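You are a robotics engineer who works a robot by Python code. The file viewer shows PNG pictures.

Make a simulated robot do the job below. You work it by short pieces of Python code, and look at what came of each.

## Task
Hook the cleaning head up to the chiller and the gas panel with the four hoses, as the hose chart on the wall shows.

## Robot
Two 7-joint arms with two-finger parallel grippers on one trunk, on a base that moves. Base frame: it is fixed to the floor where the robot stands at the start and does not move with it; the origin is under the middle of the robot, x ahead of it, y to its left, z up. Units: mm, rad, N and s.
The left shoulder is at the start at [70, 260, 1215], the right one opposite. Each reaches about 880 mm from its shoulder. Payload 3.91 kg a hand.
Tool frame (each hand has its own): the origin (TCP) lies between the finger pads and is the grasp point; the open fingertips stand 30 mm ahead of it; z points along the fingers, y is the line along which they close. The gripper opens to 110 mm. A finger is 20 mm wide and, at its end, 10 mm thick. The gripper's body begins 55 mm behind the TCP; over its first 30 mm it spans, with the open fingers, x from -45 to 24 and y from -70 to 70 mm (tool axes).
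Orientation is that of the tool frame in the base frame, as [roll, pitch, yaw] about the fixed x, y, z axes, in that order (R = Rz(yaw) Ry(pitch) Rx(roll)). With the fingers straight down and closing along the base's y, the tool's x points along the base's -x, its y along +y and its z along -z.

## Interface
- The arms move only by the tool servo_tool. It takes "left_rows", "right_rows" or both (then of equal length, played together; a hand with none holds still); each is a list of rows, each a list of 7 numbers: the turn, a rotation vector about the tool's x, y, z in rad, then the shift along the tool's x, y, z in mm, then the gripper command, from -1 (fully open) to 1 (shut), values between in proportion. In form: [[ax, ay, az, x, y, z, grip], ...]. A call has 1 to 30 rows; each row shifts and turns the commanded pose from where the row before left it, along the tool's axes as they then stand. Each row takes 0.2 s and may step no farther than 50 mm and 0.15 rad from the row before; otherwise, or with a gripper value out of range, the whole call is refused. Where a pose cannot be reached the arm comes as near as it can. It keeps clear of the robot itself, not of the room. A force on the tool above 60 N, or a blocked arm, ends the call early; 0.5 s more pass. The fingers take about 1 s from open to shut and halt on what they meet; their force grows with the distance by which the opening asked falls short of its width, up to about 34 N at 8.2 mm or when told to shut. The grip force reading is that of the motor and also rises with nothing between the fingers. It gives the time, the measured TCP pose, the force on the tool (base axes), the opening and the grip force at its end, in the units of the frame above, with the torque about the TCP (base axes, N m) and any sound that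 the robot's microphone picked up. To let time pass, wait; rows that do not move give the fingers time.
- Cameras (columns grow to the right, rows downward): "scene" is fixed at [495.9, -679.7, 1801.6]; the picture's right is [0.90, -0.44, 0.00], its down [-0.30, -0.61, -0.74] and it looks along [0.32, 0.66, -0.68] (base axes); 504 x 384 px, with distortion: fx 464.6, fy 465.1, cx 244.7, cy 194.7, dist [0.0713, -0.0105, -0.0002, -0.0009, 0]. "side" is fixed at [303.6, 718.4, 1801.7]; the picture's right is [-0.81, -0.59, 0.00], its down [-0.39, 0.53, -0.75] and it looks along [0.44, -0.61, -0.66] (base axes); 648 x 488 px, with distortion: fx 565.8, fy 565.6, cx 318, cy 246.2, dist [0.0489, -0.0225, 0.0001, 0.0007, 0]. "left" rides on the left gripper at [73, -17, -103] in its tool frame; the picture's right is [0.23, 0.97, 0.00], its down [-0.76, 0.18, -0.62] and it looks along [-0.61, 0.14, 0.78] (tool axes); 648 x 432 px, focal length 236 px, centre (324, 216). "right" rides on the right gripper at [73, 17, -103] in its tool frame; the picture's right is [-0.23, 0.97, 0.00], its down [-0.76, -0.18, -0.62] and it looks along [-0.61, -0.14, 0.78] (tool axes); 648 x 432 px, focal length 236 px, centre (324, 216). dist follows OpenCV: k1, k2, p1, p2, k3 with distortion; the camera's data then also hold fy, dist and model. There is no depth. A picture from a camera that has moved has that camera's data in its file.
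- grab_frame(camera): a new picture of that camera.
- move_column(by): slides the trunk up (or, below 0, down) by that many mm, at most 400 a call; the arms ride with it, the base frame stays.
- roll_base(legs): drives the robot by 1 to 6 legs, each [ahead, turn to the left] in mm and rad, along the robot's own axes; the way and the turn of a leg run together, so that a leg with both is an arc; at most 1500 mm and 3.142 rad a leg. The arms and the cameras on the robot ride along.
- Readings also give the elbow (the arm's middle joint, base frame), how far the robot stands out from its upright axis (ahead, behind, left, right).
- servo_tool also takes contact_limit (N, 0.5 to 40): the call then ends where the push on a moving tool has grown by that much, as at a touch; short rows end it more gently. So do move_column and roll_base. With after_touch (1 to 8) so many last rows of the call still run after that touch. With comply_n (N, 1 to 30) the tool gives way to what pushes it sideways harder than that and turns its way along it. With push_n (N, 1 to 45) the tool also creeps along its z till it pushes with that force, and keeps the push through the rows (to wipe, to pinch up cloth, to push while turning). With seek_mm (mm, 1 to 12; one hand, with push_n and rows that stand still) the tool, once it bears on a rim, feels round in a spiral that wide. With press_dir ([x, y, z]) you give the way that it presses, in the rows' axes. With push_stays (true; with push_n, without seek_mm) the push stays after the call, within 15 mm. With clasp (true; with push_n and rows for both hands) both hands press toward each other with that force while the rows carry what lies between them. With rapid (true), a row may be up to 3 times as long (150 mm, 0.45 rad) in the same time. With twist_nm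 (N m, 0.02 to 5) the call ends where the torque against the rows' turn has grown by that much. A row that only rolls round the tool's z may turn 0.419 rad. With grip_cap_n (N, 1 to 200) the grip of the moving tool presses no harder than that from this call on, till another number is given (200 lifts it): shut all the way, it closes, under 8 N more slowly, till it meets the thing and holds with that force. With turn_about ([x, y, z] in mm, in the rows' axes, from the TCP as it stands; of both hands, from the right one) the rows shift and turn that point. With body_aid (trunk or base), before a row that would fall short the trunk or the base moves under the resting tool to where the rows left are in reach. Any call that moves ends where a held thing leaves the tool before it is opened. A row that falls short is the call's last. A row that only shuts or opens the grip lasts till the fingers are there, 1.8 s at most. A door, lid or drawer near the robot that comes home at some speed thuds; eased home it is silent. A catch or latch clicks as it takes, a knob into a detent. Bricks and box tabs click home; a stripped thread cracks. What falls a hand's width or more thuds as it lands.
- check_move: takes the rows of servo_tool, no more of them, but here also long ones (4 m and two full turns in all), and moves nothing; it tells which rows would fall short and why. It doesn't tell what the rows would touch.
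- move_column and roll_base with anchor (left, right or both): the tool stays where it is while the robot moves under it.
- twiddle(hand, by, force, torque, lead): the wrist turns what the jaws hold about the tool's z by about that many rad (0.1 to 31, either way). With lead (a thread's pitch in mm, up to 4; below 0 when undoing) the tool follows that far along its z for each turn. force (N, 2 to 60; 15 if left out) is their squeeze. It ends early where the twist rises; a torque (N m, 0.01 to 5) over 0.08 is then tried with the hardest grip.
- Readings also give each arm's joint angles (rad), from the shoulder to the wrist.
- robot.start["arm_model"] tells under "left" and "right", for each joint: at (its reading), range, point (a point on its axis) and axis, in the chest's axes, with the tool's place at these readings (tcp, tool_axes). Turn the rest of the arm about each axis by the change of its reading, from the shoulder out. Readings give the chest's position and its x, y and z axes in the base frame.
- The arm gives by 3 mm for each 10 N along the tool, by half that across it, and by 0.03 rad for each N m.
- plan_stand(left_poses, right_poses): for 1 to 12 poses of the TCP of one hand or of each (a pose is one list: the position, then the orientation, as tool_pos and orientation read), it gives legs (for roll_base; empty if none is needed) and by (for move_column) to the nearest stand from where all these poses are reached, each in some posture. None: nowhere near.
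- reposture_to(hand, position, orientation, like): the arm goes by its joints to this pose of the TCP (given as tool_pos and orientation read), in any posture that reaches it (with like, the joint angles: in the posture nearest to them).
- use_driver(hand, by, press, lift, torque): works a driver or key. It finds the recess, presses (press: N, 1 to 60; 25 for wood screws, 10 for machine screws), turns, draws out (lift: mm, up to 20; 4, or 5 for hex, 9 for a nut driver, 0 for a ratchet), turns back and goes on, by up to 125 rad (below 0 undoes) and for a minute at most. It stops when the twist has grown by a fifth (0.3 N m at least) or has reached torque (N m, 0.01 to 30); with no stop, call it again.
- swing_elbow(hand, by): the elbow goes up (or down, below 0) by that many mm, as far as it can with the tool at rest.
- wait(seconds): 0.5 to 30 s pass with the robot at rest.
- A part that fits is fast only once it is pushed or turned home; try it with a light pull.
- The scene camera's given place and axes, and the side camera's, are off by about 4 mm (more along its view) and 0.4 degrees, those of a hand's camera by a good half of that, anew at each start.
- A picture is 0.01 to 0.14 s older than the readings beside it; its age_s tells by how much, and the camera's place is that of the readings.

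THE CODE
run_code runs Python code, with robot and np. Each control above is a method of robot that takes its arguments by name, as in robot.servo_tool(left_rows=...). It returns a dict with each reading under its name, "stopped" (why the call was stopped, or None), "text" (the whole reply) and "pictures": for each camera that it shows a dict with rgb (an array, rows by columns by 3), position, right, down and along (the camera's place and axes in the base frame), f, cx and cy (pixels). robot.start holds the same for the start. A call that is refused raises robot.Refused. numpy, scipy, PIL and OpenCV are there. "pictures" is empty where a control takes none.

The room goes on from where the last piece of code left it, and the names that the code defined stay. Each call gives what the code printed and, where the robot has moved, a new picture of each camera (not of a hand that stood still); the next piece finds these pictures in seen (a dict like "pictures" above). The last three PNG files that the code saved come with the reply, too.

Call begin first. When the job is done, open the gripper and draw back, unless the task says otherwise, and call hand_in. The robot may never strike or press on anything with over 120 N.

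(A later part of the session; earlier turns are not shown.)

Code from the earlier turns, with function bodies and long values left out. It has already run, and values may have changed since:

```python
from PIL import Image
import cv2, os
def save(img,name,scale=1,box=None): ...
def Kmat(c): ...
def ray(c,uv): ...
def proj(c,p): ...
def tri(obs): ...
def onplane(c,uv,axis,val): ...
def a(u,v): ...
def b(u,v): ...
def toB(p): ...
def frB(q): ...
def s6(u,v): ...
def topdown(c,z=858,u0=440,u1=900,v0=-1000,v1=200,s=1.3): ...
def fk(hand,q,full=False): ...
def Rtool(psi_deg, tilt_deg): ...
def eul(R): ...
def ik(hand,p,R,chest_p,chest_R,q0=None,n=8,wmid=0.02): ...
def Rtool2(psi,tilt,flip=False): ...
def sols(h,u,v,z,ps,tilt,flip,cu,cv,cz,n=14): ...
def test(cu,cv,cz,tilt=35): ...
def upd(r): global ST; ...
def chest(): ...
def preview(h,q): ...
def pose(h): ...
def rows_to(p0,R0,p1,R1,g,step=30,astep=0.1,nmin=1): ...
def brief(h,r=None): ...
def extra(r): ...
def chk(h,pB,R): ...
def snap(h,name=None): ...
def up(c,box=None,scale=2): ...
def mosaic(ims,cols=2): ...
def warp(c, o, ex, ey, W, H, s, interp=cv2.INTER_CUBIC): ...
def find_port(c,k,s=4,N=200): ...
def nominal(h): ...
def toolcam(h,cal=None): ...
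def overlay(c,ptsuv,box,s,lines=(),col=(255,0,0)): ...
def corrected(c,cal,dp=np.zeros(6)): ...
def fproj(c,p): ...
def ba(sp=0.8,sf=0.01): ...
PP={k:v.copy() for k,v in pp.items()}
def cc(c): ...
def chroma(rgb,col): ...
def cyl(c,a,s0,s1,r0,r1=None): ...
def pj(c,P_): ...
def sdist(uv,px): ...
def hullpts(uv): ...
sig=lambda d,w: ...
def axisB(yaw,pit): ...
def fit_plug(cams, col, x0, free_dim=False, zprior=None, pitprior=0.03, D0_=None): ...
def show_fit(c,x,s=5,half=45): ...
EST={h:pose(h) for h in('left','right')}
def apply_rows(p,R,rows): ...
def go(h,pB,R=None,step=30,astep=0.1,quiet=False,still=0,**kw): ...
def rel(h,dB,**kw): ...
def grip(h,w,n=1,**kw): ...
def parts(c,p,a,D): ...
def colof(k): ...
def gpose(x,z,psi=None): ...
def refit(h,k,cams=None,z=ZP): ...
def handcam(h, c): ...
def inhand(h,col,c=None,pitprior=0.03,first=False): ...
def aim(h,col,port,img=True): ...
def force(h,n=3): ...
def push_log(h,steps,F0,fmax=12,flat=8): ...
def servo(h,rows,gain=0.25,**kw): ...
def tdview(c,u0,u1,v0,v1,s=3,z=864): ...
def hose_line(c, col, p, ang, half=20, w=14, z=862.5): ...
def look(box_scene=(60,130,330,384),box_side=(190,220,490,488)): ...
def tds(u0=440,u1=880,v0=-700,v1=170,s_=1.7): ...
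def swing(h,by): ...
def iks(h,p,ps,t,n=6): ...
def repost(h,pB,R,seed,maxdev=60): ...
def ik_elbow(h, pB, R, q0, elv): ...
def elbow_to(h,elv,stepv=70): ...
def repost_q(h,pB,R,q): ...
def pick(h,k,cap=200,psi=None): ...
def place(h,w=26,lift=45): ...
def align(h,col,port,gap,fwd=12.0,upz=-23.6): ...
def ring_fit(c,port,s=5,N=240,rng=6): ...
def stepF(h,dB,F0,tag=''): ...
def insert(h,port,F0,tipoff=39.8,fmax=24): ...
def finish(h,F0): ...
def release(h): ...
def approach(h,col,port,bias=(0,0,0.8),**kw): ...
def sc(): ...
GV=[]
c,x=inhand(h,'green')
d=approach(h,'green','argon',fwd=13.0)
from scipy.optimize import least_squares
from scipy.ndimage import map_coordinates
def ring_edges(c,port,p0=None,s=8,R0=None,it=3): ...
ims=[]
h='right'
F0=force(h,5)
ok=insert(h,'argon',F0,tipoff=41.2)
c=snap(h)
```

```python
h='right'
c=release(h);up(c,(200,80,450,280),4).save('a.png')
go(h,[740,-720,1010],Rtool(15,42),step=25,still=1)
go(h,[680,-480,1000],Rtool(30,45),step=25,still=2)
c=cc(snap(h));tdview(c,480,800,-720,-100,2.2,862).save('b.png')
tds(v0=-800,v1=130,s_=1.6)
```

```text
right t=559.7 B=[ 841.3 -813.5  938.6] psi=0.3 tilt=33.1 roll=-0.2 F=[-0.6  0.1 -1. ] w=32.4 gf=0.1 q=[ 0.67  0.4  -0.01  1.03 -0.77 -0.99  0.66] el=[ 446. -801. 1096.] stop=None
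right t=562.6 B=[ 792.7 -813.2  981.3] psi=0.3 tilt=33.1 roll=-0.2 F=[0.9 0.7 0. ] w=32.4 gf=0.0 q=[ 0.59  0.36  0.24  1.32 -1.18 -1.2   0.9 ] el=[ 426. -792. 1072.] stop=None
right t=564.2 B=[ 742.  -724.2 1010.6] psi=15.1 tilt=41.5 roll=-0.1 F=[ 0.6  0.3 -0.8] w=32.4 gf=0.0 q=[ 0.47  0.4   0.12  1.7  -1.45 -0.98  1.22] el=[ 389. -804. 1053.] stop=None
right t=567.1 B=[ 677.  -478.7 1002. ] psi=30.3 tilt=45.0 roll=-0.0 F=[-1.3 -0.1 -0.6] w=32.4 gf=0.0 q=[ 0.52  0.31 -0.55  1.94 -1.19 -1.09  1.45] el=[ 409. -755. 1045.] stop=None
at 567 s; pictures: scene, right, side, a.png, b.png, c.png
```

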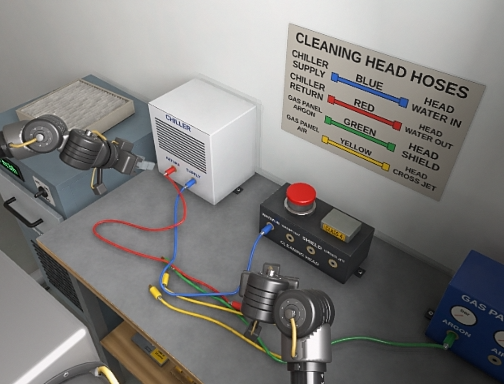

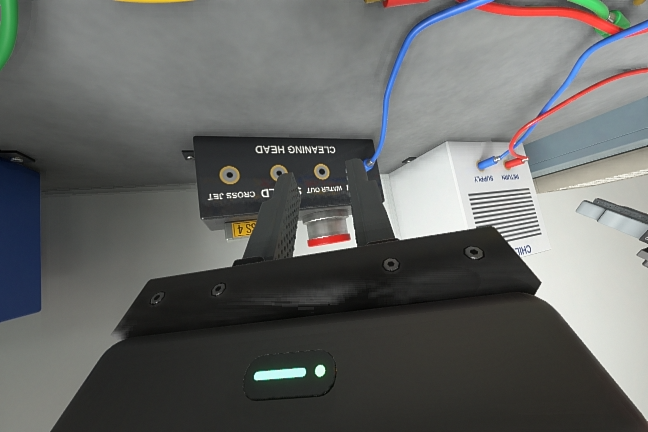

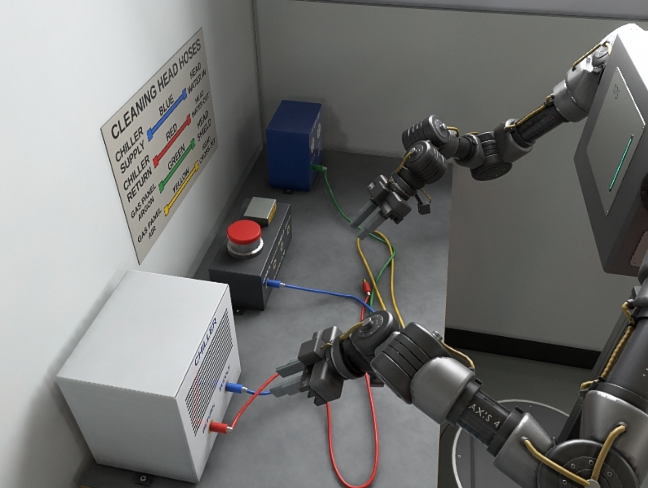

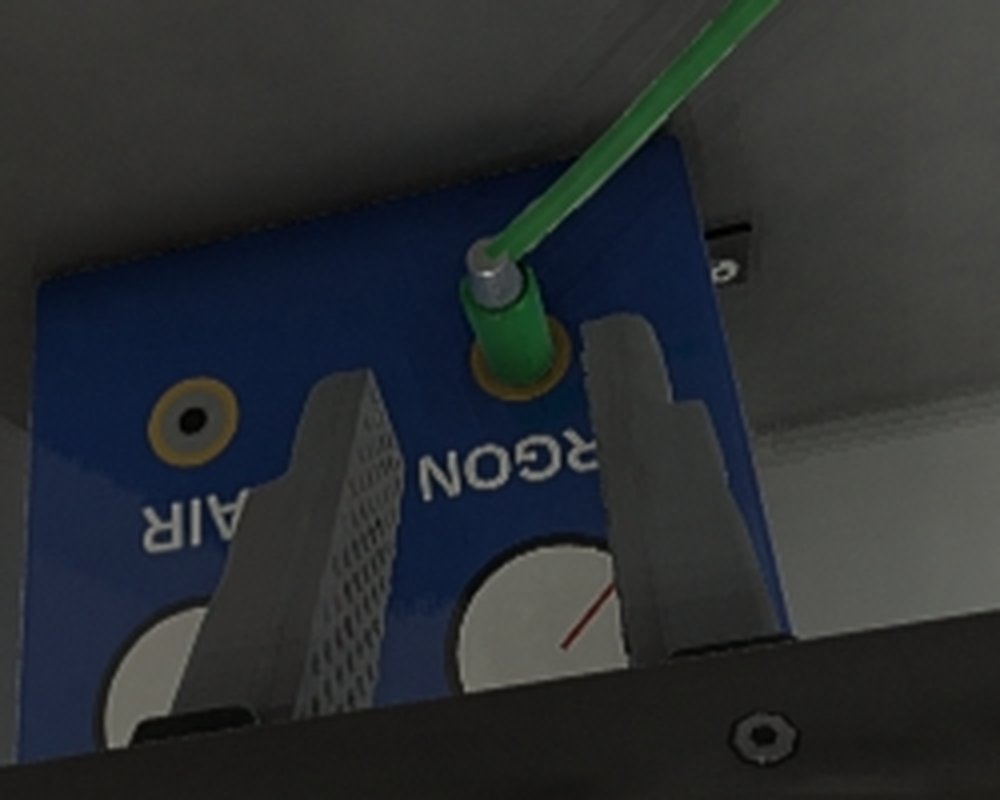

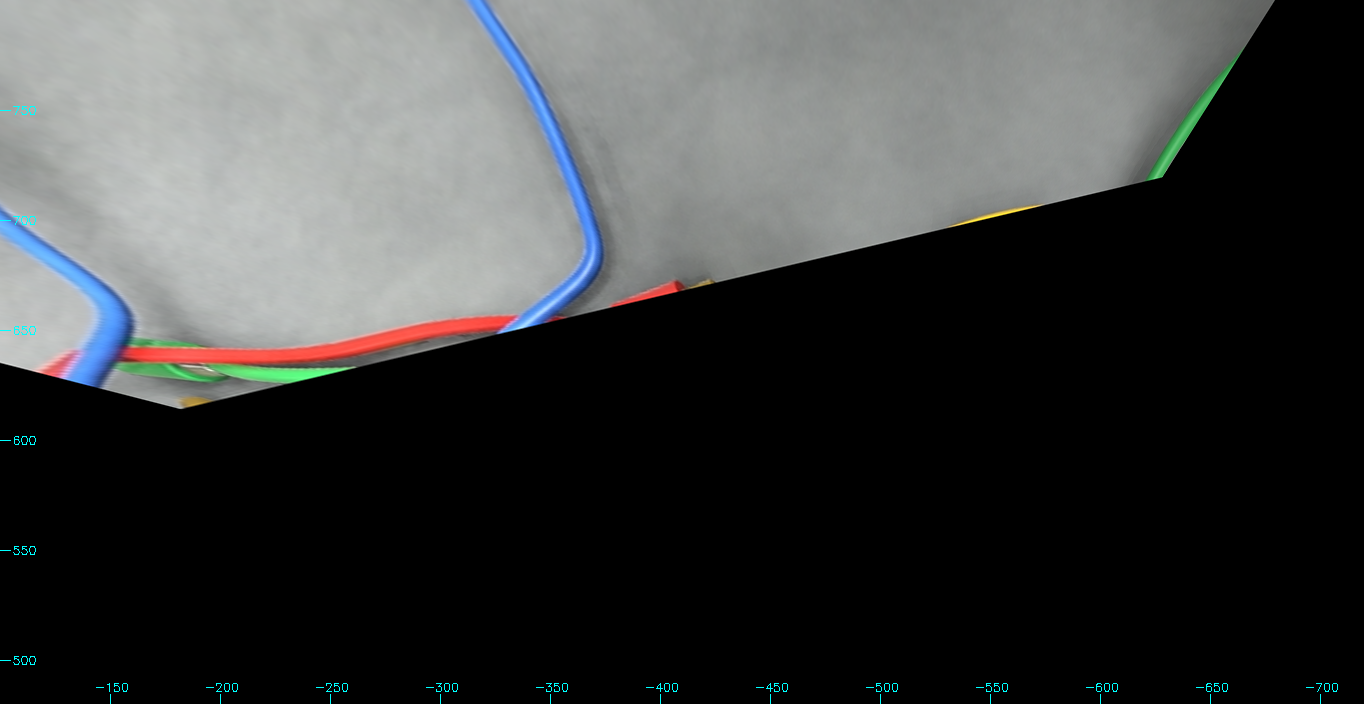

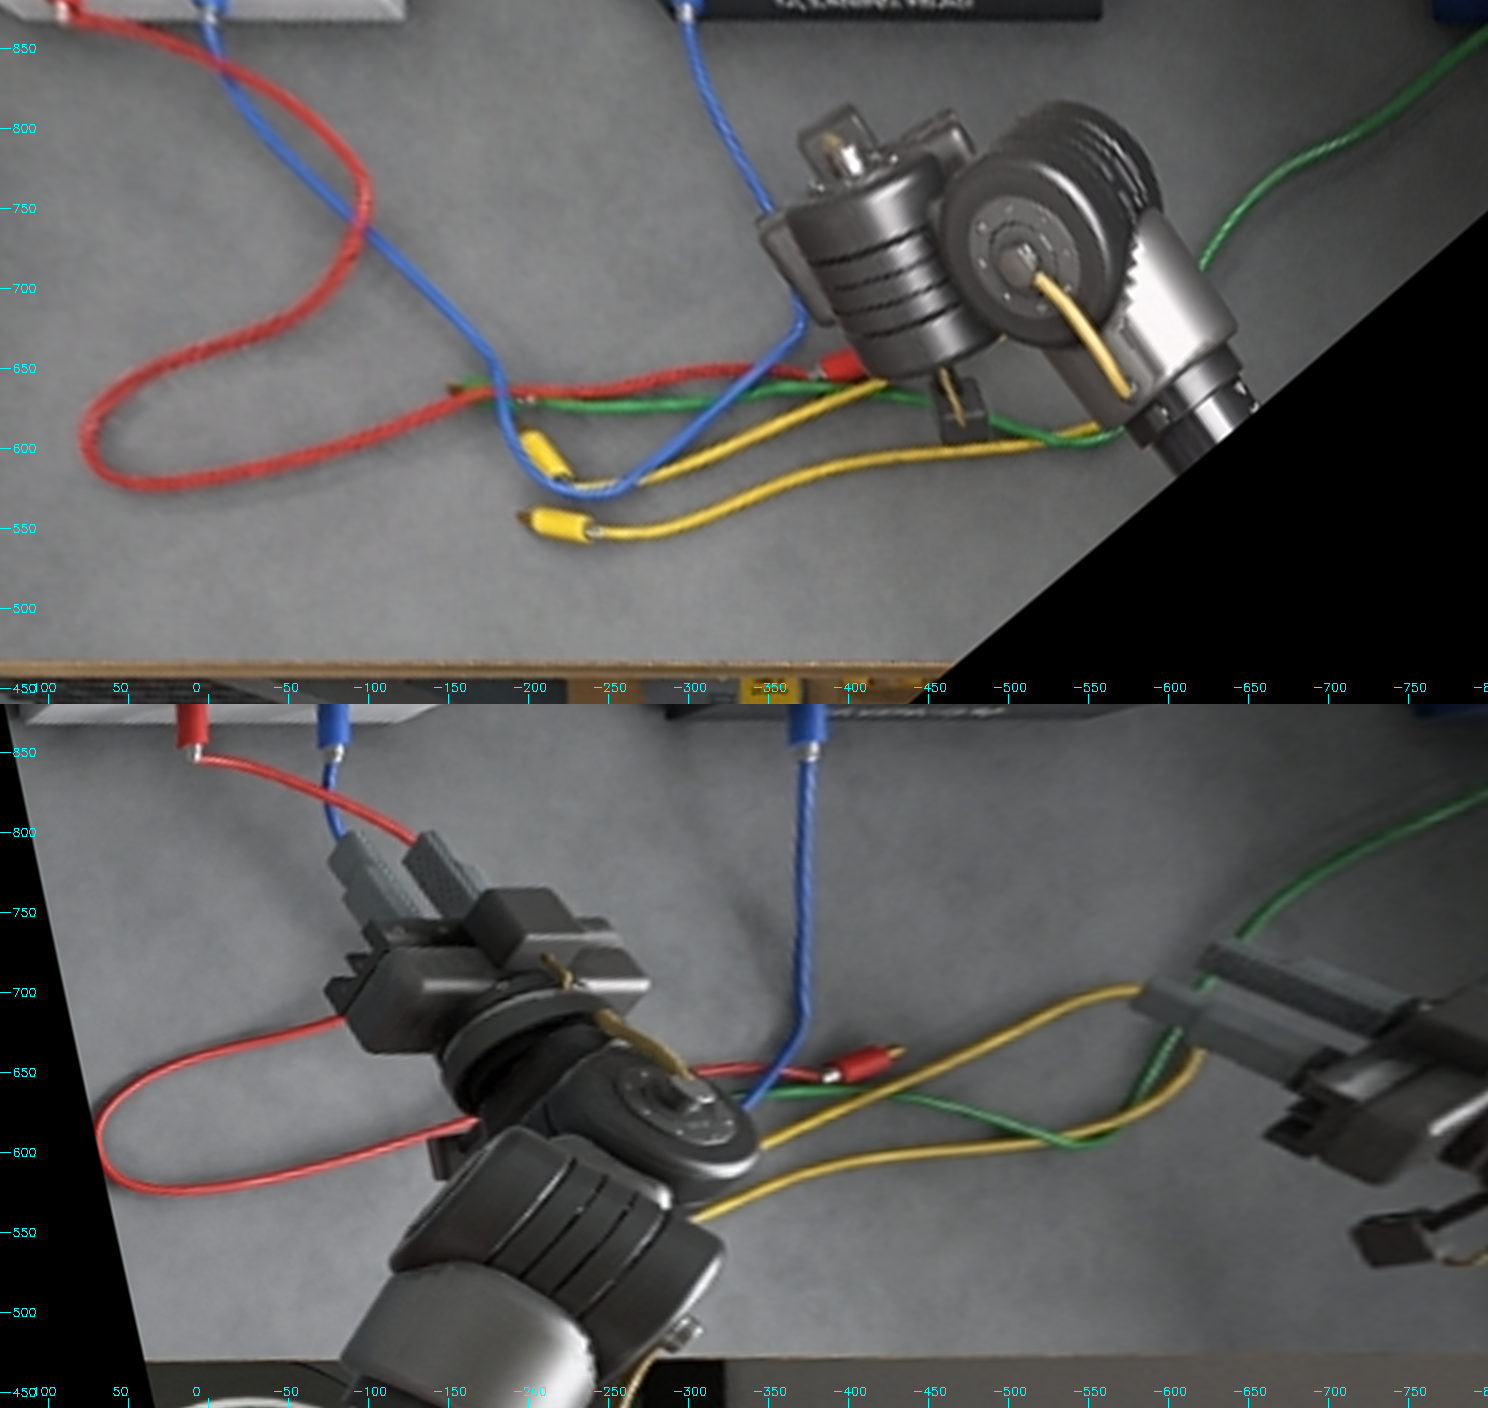

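```python
h='right'
for t in (0,15,33):
    iks(h,[605,-545,892],85,t)
    iks(h,[550,-770,900],70,t)
go(h,[600,-540,990],Rtool(45,33),step=25,still=2)
c=cc(snap(h));tdview(c,480,800,-720,-100,2.2,862).save('b.png')
```

```text
right [605, -545, 892] 85 0 0.38 [ 1.39  0.33 -2.    1.65 -1.09 -0.21  1.41] [ 562. -747. 1269.]
right [550, -770, 900] 70 0 0.37 [ 1.29  0.96 -1.88  1.87 -1.09 -0.3   1.23] [ 437. -945. 1275.]
right [550, -770, 900] 70 0 0.19 [ 1.54 -0.21  2.29  1.89  0.88 -0.24  1.91] [ 575. -592. 1317.]
right [605, -545, 892] 85 15 0.49 [ 1.22  0.54 -1.77  1.7  -0.98 -0.25  1.16] [ 523. -821. 1229.]
right [550, -770, 900] 70 15 0.52 [ 1.01  1.13 -1.54  1.86 -0.94 -0.21  0.96] [ 370. -982. 1250.]
right [605, -545, 892] 85 33 0.64 [ 0.98  0.71 -1.48  1.69 -0.83 -0.12  0.86] [ 463. -874. 1180.]
right [550, -770, 900] 70 33 0.73 [ 0.64  1.22 -1.18  1.78 -0.73  0.05  0.72] [ 312. -999. 1230.]
right t=568.8 B=[ 600.8 -539.4  990.8] psi=45.1 tilt=33.0 roll=0.2 F=[ 0.1 -0.   0.1] w=32.4 gf=0.0 q=[ 0.76  0.64 -0.9   2.13 -1.38 -0.71  1.82] el=[ 438. -855. 1133.] stop=None
at 569 s; pictures: scene, right, side, b.png
```

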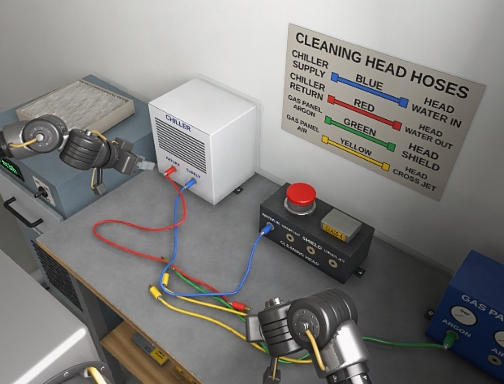

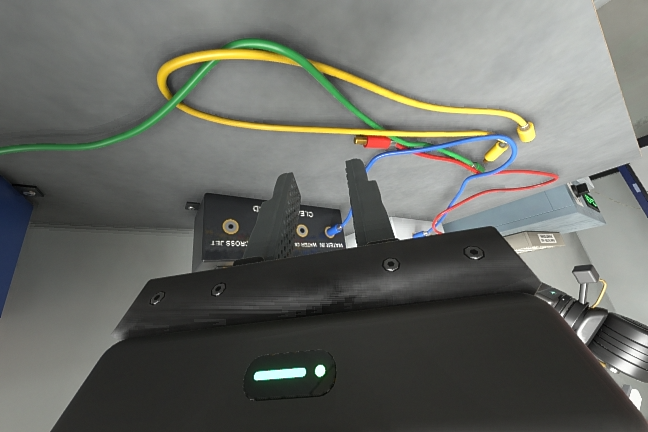

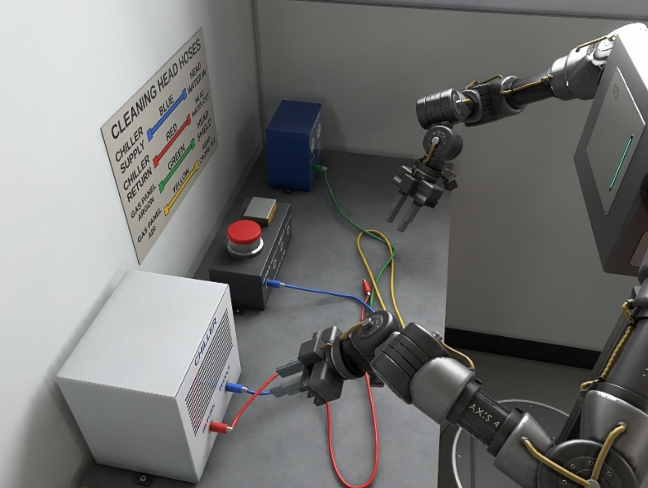

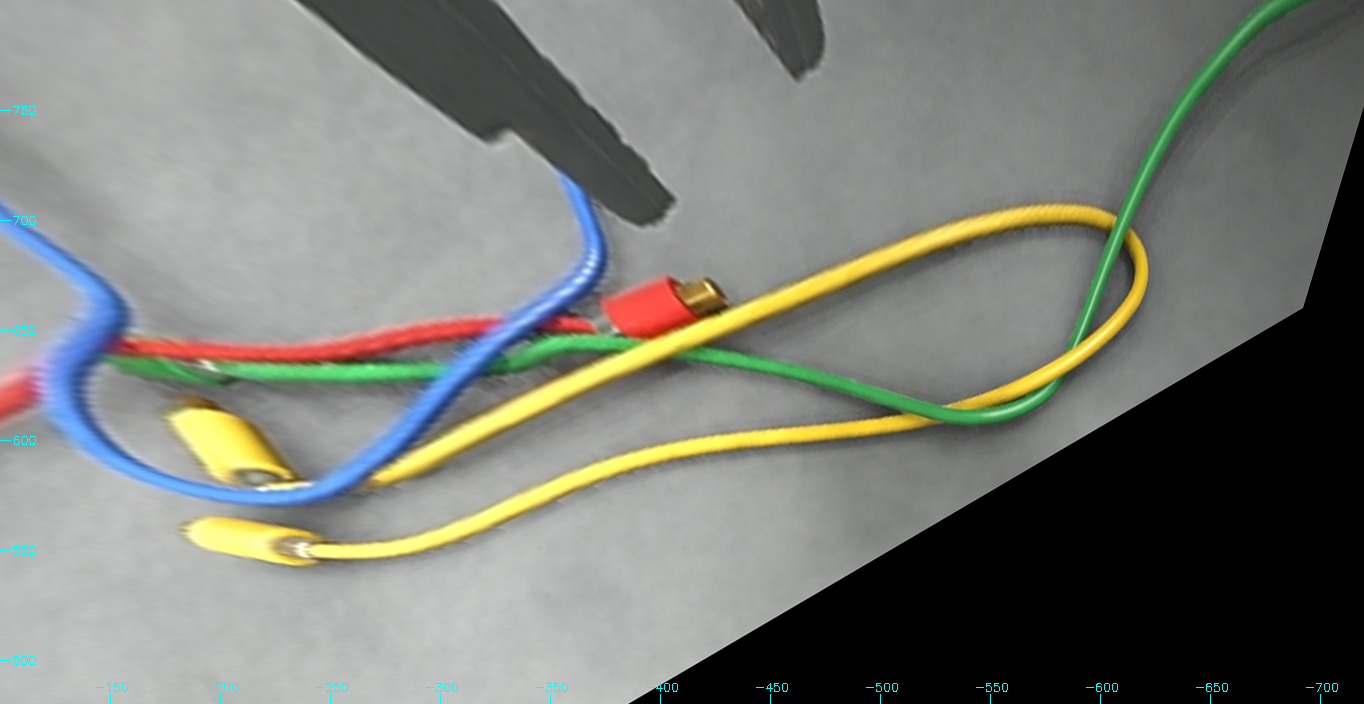

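```python
cR1=cc(snap('right'))
go('right',[660,-640,1020],Rtool(20,42),step=25,still=1)
h='left'
iks(h,[610,-187,905],10,33);iks(h,[610,40,905],10,33);iks(h,[645,-320,892],-85,33)
go(h,[640,-150,1020],Rtool(0,46),step=25,still=1)
go(h,[575,-190,985],Rtool(5,33),step=20,still=2)
cL1=cc(snap(h));tdview(cL1,480,800,-480,120,2.2,862).save('b.png')
```

```text
right t=570.3 B=[ 660.3 -639.8 1018.3] psi=20.0 tilt=41.7 roll=-0.1 F=[ 0.2 -0.1  0.6] w=32.4 gf=0.0 q=[ 0.72  0.85 -0.86  2.12 -1.09 -0.85  1.88] el=[ 397. -920. 1166.] stop=None
left [610, -187, 905] 10 33 0.51 [ 0.23  0.44 -0.82  1.99  0.35 -1.5   0.69] [ 293.    9. 1013.]
left [610, -187, 905] 10 33 0.07 [ 1.43  0.33 -2.26  1.95 -1.03 -0.95 -2.93] [ 553.  -29. 1279.]
left [610, 40, 905] 10 33 0.63 [ 0.31  1.03 -0.67  1.88 -0.75 -0.85  1.8 ] [ 277.  182. 1156.]
left [645, -320, 892] -85 33 0.62 [ 1.05  0.45 -1.52  1.47 -0.84 -0.1   0.89] [ 501.    8. 1177.]
left t=572.7 B=[ 641.3 -146.8 1018. ] psi=-0.0 tilt=46.3 roll=-0.2 F=[-0.   0.2  0.2] w=28.6 gf=0.1 q=[ 0.99  0.72 -1.25  2.19 -1.48 -1.18  2.78] el=[ 450.   97. 1192.] stop=None
  >> left hand out of reach, approached as far as the arm can: row 1 (row 1: joint 5, 7 at its end (1 is at the shoulder); short by 7.0 mm and 0.017 rad)
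left t=573.4 B=[ 631.2 -154.3 1015.3] psi=0.4 tilt=44.4 roll=-0.4 F=[-1.   0.3  0.1] w=28.6 gf=0.1 q=[ 1.2   0.68 -1.56  2.21 -1.47 -1.13  3.02] el=[ 484.   84. 1232.] stop=None
at 573 s; pictures: scene, right, left, side, b.png
```

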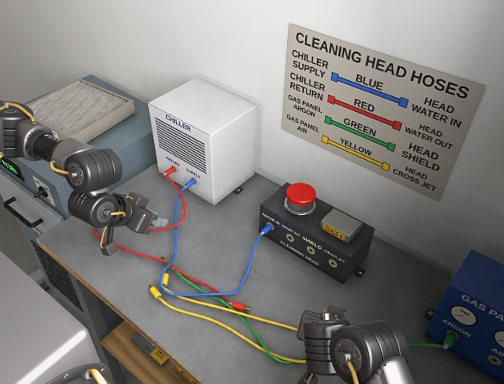

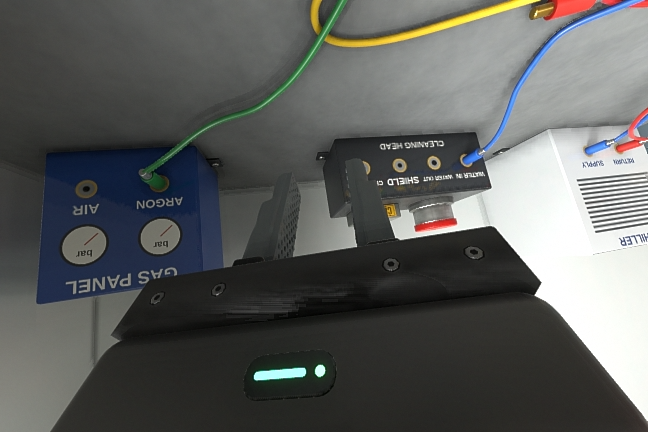

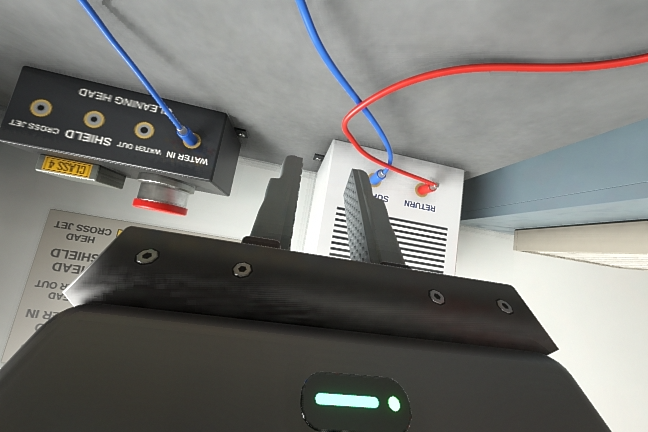

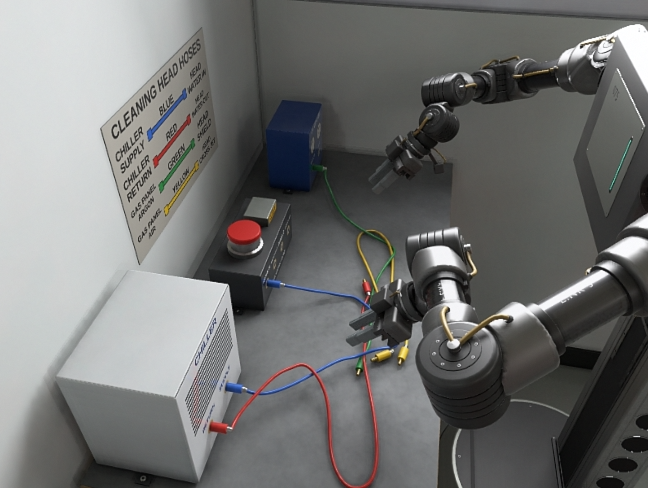

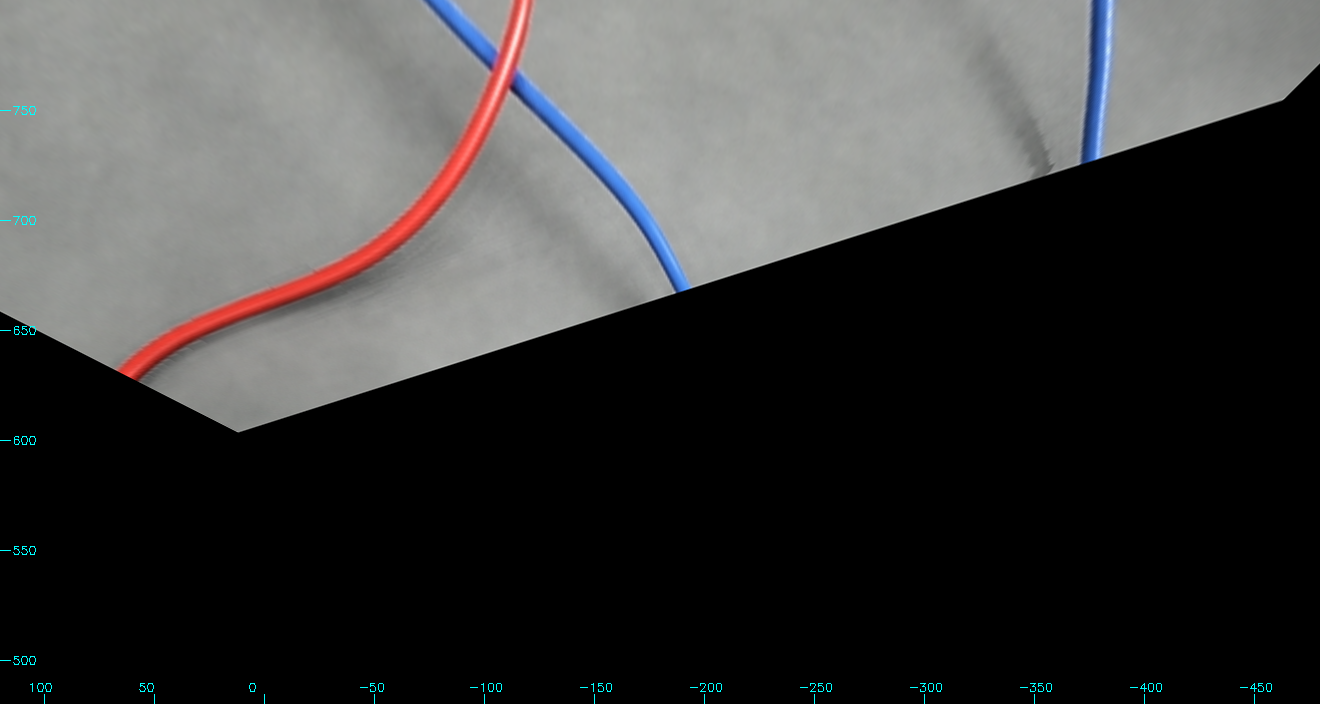

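```python
go('right',[700,-600,1010],Rtool(15,46),step=25,still=1)
swing('right',-90)
h='left'
EST[h]=pose(h)
go(h,[650,-150,1005],Rtool(0,50),step=15,still=1)
swing(h,-150)
```

```text
right t=574.7 B=[ 699.7 -599.9 1011.7] psi=15.1 tilt=46.0 roll=-0.1 F=[1.  1.  0.6] w=32.4 gf=0.0 q=[ 0.72  0.71 -0.89  2.   -0.94 -1.    1.78] el=[ 421. -880. 1139.] stop=None
right t=575.9 B=[ 699.7 -600.1 1011.7] psi=15.2 tilt=46.0 roll=-0.0 F=[ 0.5  0.7 -0.3] w=32.4 gf=0.0 q=[ 0.44  0.44 -0.32  1.98 -1.22 -1.11  1.51] el=[ 377. -806. 1048.] stop=None
left t=577.1 B=[ 649.7 -151.7 1002.5] psi=0.0 tilt=50.0 roll=0.2 F=[ 0.7 -1.3 -0.3] w=28.6 gf=0.0 q=[ 1.08  0.81 -1.56  2.16 -0.75 -1.25  2.28] el=[ 440.  122. 1214.] stop=None
left t=579.0 B=[ 649.7 -152.  1002.7] psi=0.1 tilt=49.9 roll=0.2 F=[-0.1  0.3  0.3] w=28.6 gf=0.1 q=[ 0.35  0.65 -0.64  2.16 -0.52 -1.31  1.36] el=[ 320.   82. 1063.] stop=None
at 579 s; pictures: scene, right, left, side
```

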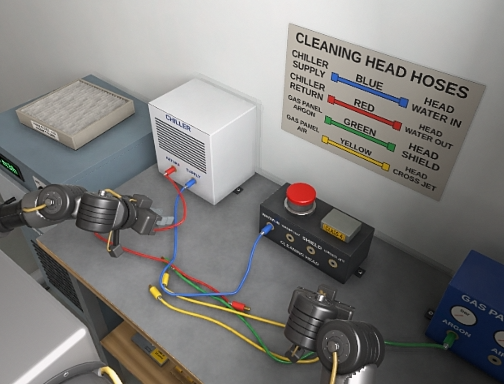

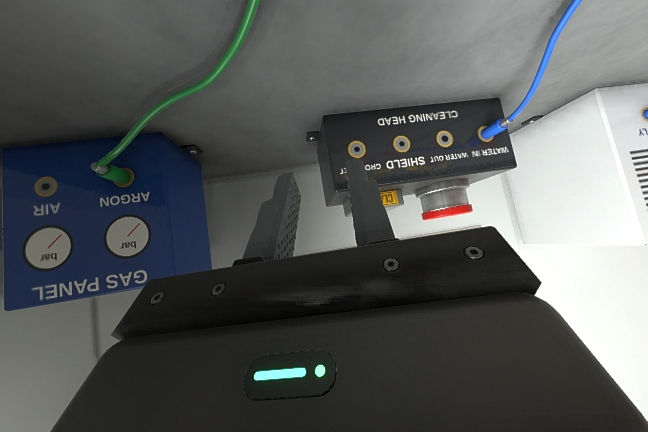

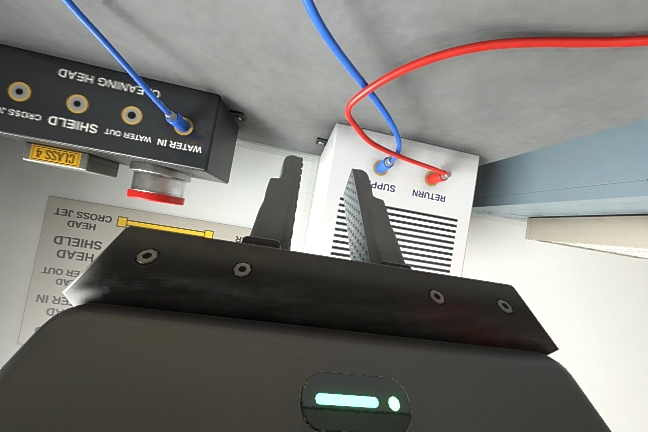

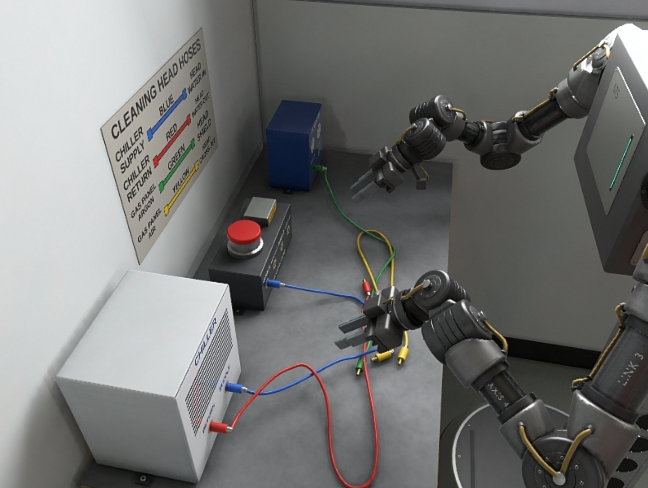

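```python
h='left'
go(h,[590,-190,965],Rtool(10,35),step=20,still=2)
cL1=cc(snap(h));tdview(cL1,520,760,-380,-20,3.5,862).save('b.png')
# blue strand at several heights: where do the two views agree?
def blue_at(c,z,us):
    out=[]
    for u in us:
        im=warp(c,[u,-185,z],[0,-1,0],[-1,0,0],300,3,2);m=np.clip((chroma(im,'blue')-0.25)/0.4,0,1).mean(0)
        vs=-185-(np.arange(300)-149.5)/2;m[vs<-245]=0
        out.append((m*vs).sum()/m.sum() if m.sum()>2 else np.nan)
    return np.array(out)
us=[590,600,610,620,635,650,670,690]
for z in (865,872,879,886,893):
    print(z,np.round(blue_at(cL1,z,us),1),np.round(blue_at(cR1,z,us),1))
```

```text
left t=580.5 B=[ 590.4 -189.6  966.2] psi=10.3 tilt=35.0 roll=0.2 F=[-0.   0.7  0.2] w=28.6 gf=0.1 q=[ 0.08  0.11 -0.18  2.18 -0.8  -1.7   1.14] el=[253. -99. 974.] stop=None
865 [-228.8 -221.6 -216.3 -211.5 -205.7 -197.9 -185.8 -174.6] [-159.9 -147.  -139.5 -138.6 -143.3 -154.3 -147.4 -119.8]
872 [-224.4 -218.5 -213.6 -209.4 -202.3 -194.2 -182.5 -170.7] [-173.1 -162.1 -157.9 -157.8 -164.1 -174.9 -157.3 -129.2]
879 [-220.8 -215.8 -211.4 -207.4 -199.6 -190.3 -179.1 -165.9] [-187.1 -178.5 -177.  -178.4 -188.8 -191.3 -166.5 -140. ]
886 [-217.8 -213.2 -209.3 -204.1 -195.6 -187.  -175.1 -160. ] [-201.7 -196.3 -196.2 -200.6 -211.5 -203.5 -175.5 -151.1]
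893 [-215.2 -211.1 -206.1 -201.1 -192.  -183.6 -170.1 -152.7] [-217.7 -215.4 -216.8 -222.5 -229.5 -213.2 -185.7 -162.9]
at 580 s; pictures: scene, left, side, b.png
```

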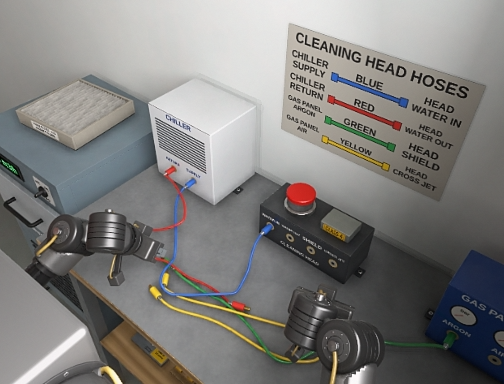

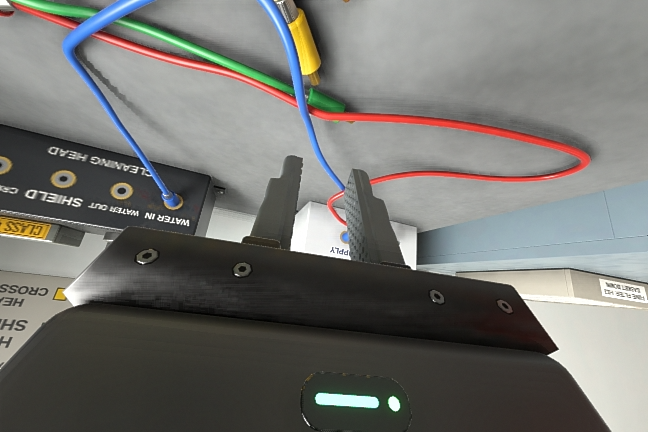

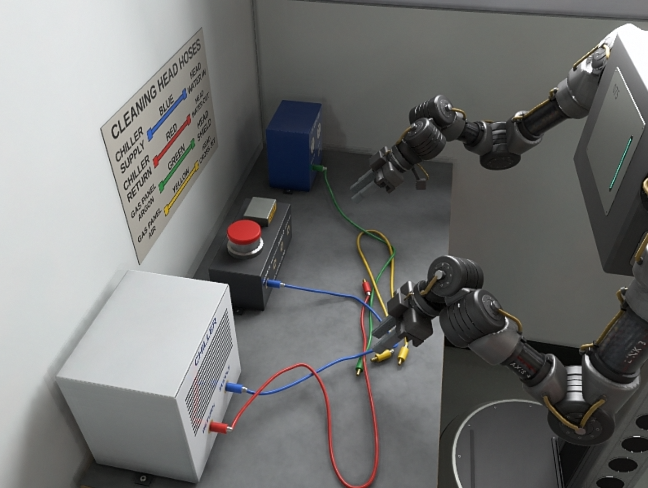

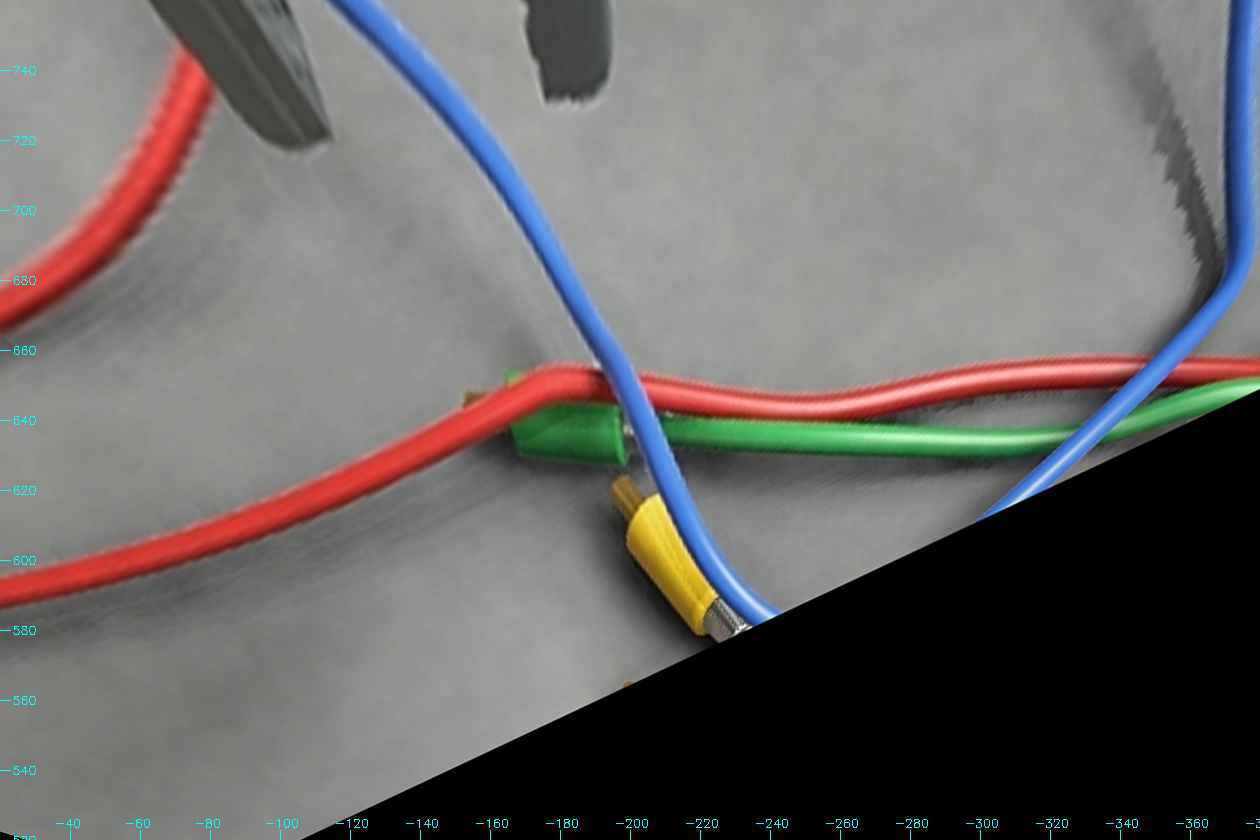

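```python
h='left'
for ps in (10,25,40): iks(h,[610,30,925],ps,35)
P=np.array([603,-210.5,912.]);f=axisB(np.radians(22),0);T=P-12*f
go(h,T+[0,0,30],Rtool(22,33),step=12,quiet=True)
r=go(h,T,step=4,still=2,contact_limit=5)
c=snap(h);Image.fromarray(c['rgb']).resize((1296,864)).save('a.png')
grip(h,0,2,grip_cap_n=16)
```

```text
left [610, 30, 925] 10 35 0.56 [ 0.36  1.06 -0.72  1.95 -0.77 -0.89  1.87] [ 282.  186. 1167.]
left [610, 30, 925] 10 35 0.17 [ 0.28 -0.23  0.95  1.95 -0.86 -1.46  0.03] [ 315. -194.  995.]
left [610, 30, 925] 10 35 0.0 [ 1.64  0.03  2.56  1.96  0.69 -0.86  3.  ] [ 572.  -99. 1348.]
left [610, 30, 925] 25 35 0.55 [ 0.03  0.19  0.34  1.97 -0.67 -1.41  0.82] [232. -51. 981.]
left [610, 30, 925] 25 35 0.43 [ 0.47  0.98 -0.79  1.94 -1.04 -1.08  2.32] [ 313.  169. 1156.]
left [610, 30, 925] 40 35 0.48 [ 0.05  0.52 -0.29  1.96  0.39 -1.52  0.67] [ 238.   45. 1018.]
left [610, 30, 925] 40 35 0.07 [ 1.43  0.82 -2.15  1.92 -1.07 -0.91 -2.93] [ 461.  129. 1293.]
left t=583.8 B=[ 592.7 -212.5  911. ] psi=21.9 tilt=33.0 roll=0.1 F=[0.5 0.6 0. ] w=28.6 gf=0.1 q=[ 0.22  0.25 -0.52  1.97 -0.86 -1.73  1.75] el=[301. -53. 992.] stop=None
left t=585.9 B=[ 593.1 -212.9  909.9] psi=21.9 tilt=33.0 roll=0.1 F=[ 0.   0.3 -0.4] w=5.3 gf=16.8 q=[ 0.22  0.26 -0.52  1.97 -0.86 -1.73  1.75] el=[301. -53. 993.] stop=None
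at 586 s; pictures: scene, left, side, a.png
```

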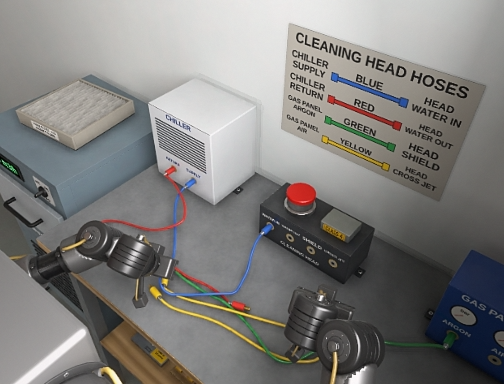

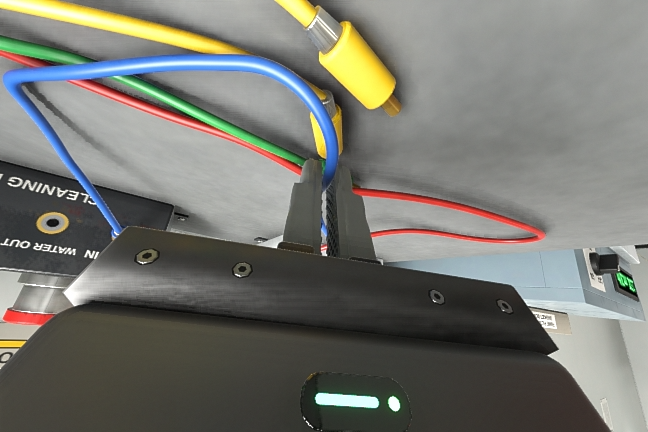

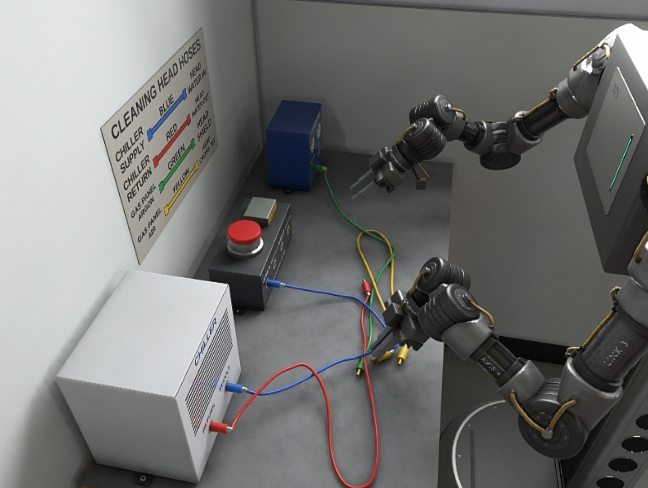

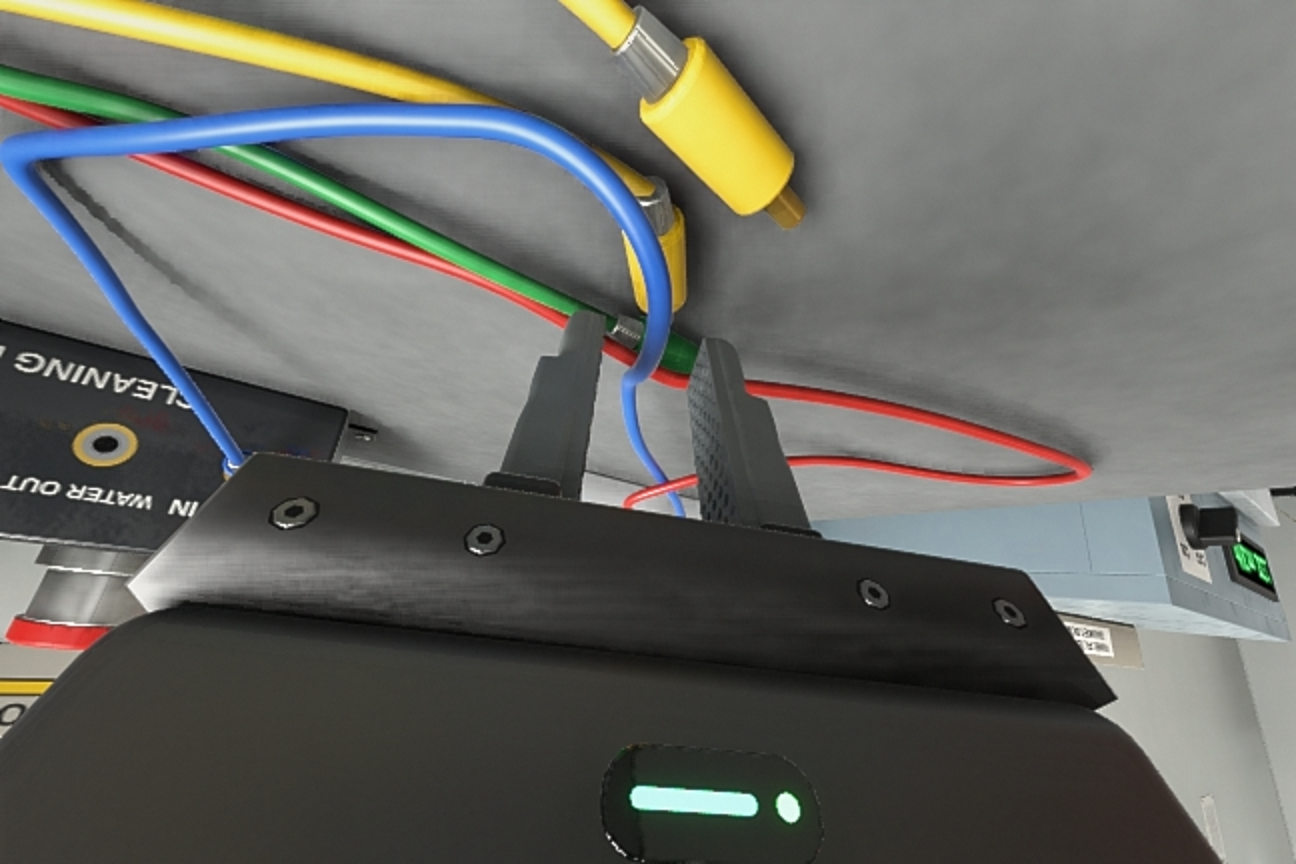

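```python
h='left'
for p,ps in (([595,-205,935],22),([590,-110,935],22),([590,-20,930],25)):
    r=go(h,p,Rtool(ps,35),step=12,still=2,contact_limit=4)
    if r['stopped']: break
tds(v0=-560,v1=170,s_=1.7)
```

```text
left t=587.5 B=[ 595.3 -203.5  934.7] psi=21.7 tilt=35.0 roll=0.2 F=[-0.6 -0.6 -0.6] w=5.3 gf=16.8 q=[ 0.2   0.23 -0.45  2.04 -0.88 -1.77  1.67] el=[297. -60. 989.] stop=None
left t=591.8 B=[ 589.7 -110.6  934.9] psi=22.1 tilt=35.5 roll=-0.2 F=[-1.4 -0.8  0.5] w=5.3 gf=17.5 q=[ 0.06  0.3  -0.16  2.12 -0.81 -1.61  1.41] el=[245. -27. 991.] stop=None
  >> stopped in row 8 (left hand): the force on the tool changed by as much as was asked; the commanded pose now lies on the row's line, as far along as the tool got
left t=595.9 B=[591.9 -32.9 931.3] psi=24.5 tilt=35.1 roll=-0.1 F=[ 0.9 -3.1  0.5] w=5.2 gf=17.3 q=[-0.01  0.26  0.12  2.08 -0.77 -1.49  1.16] el=[217. -34. 984.] stop=stopped in row 8 (left hand): the force on the tool changed by as much as was asked; the commanded pose now lies on the row's line, as far along as the tool got
at 596 s; pictures: scene, left, side, c.png
```

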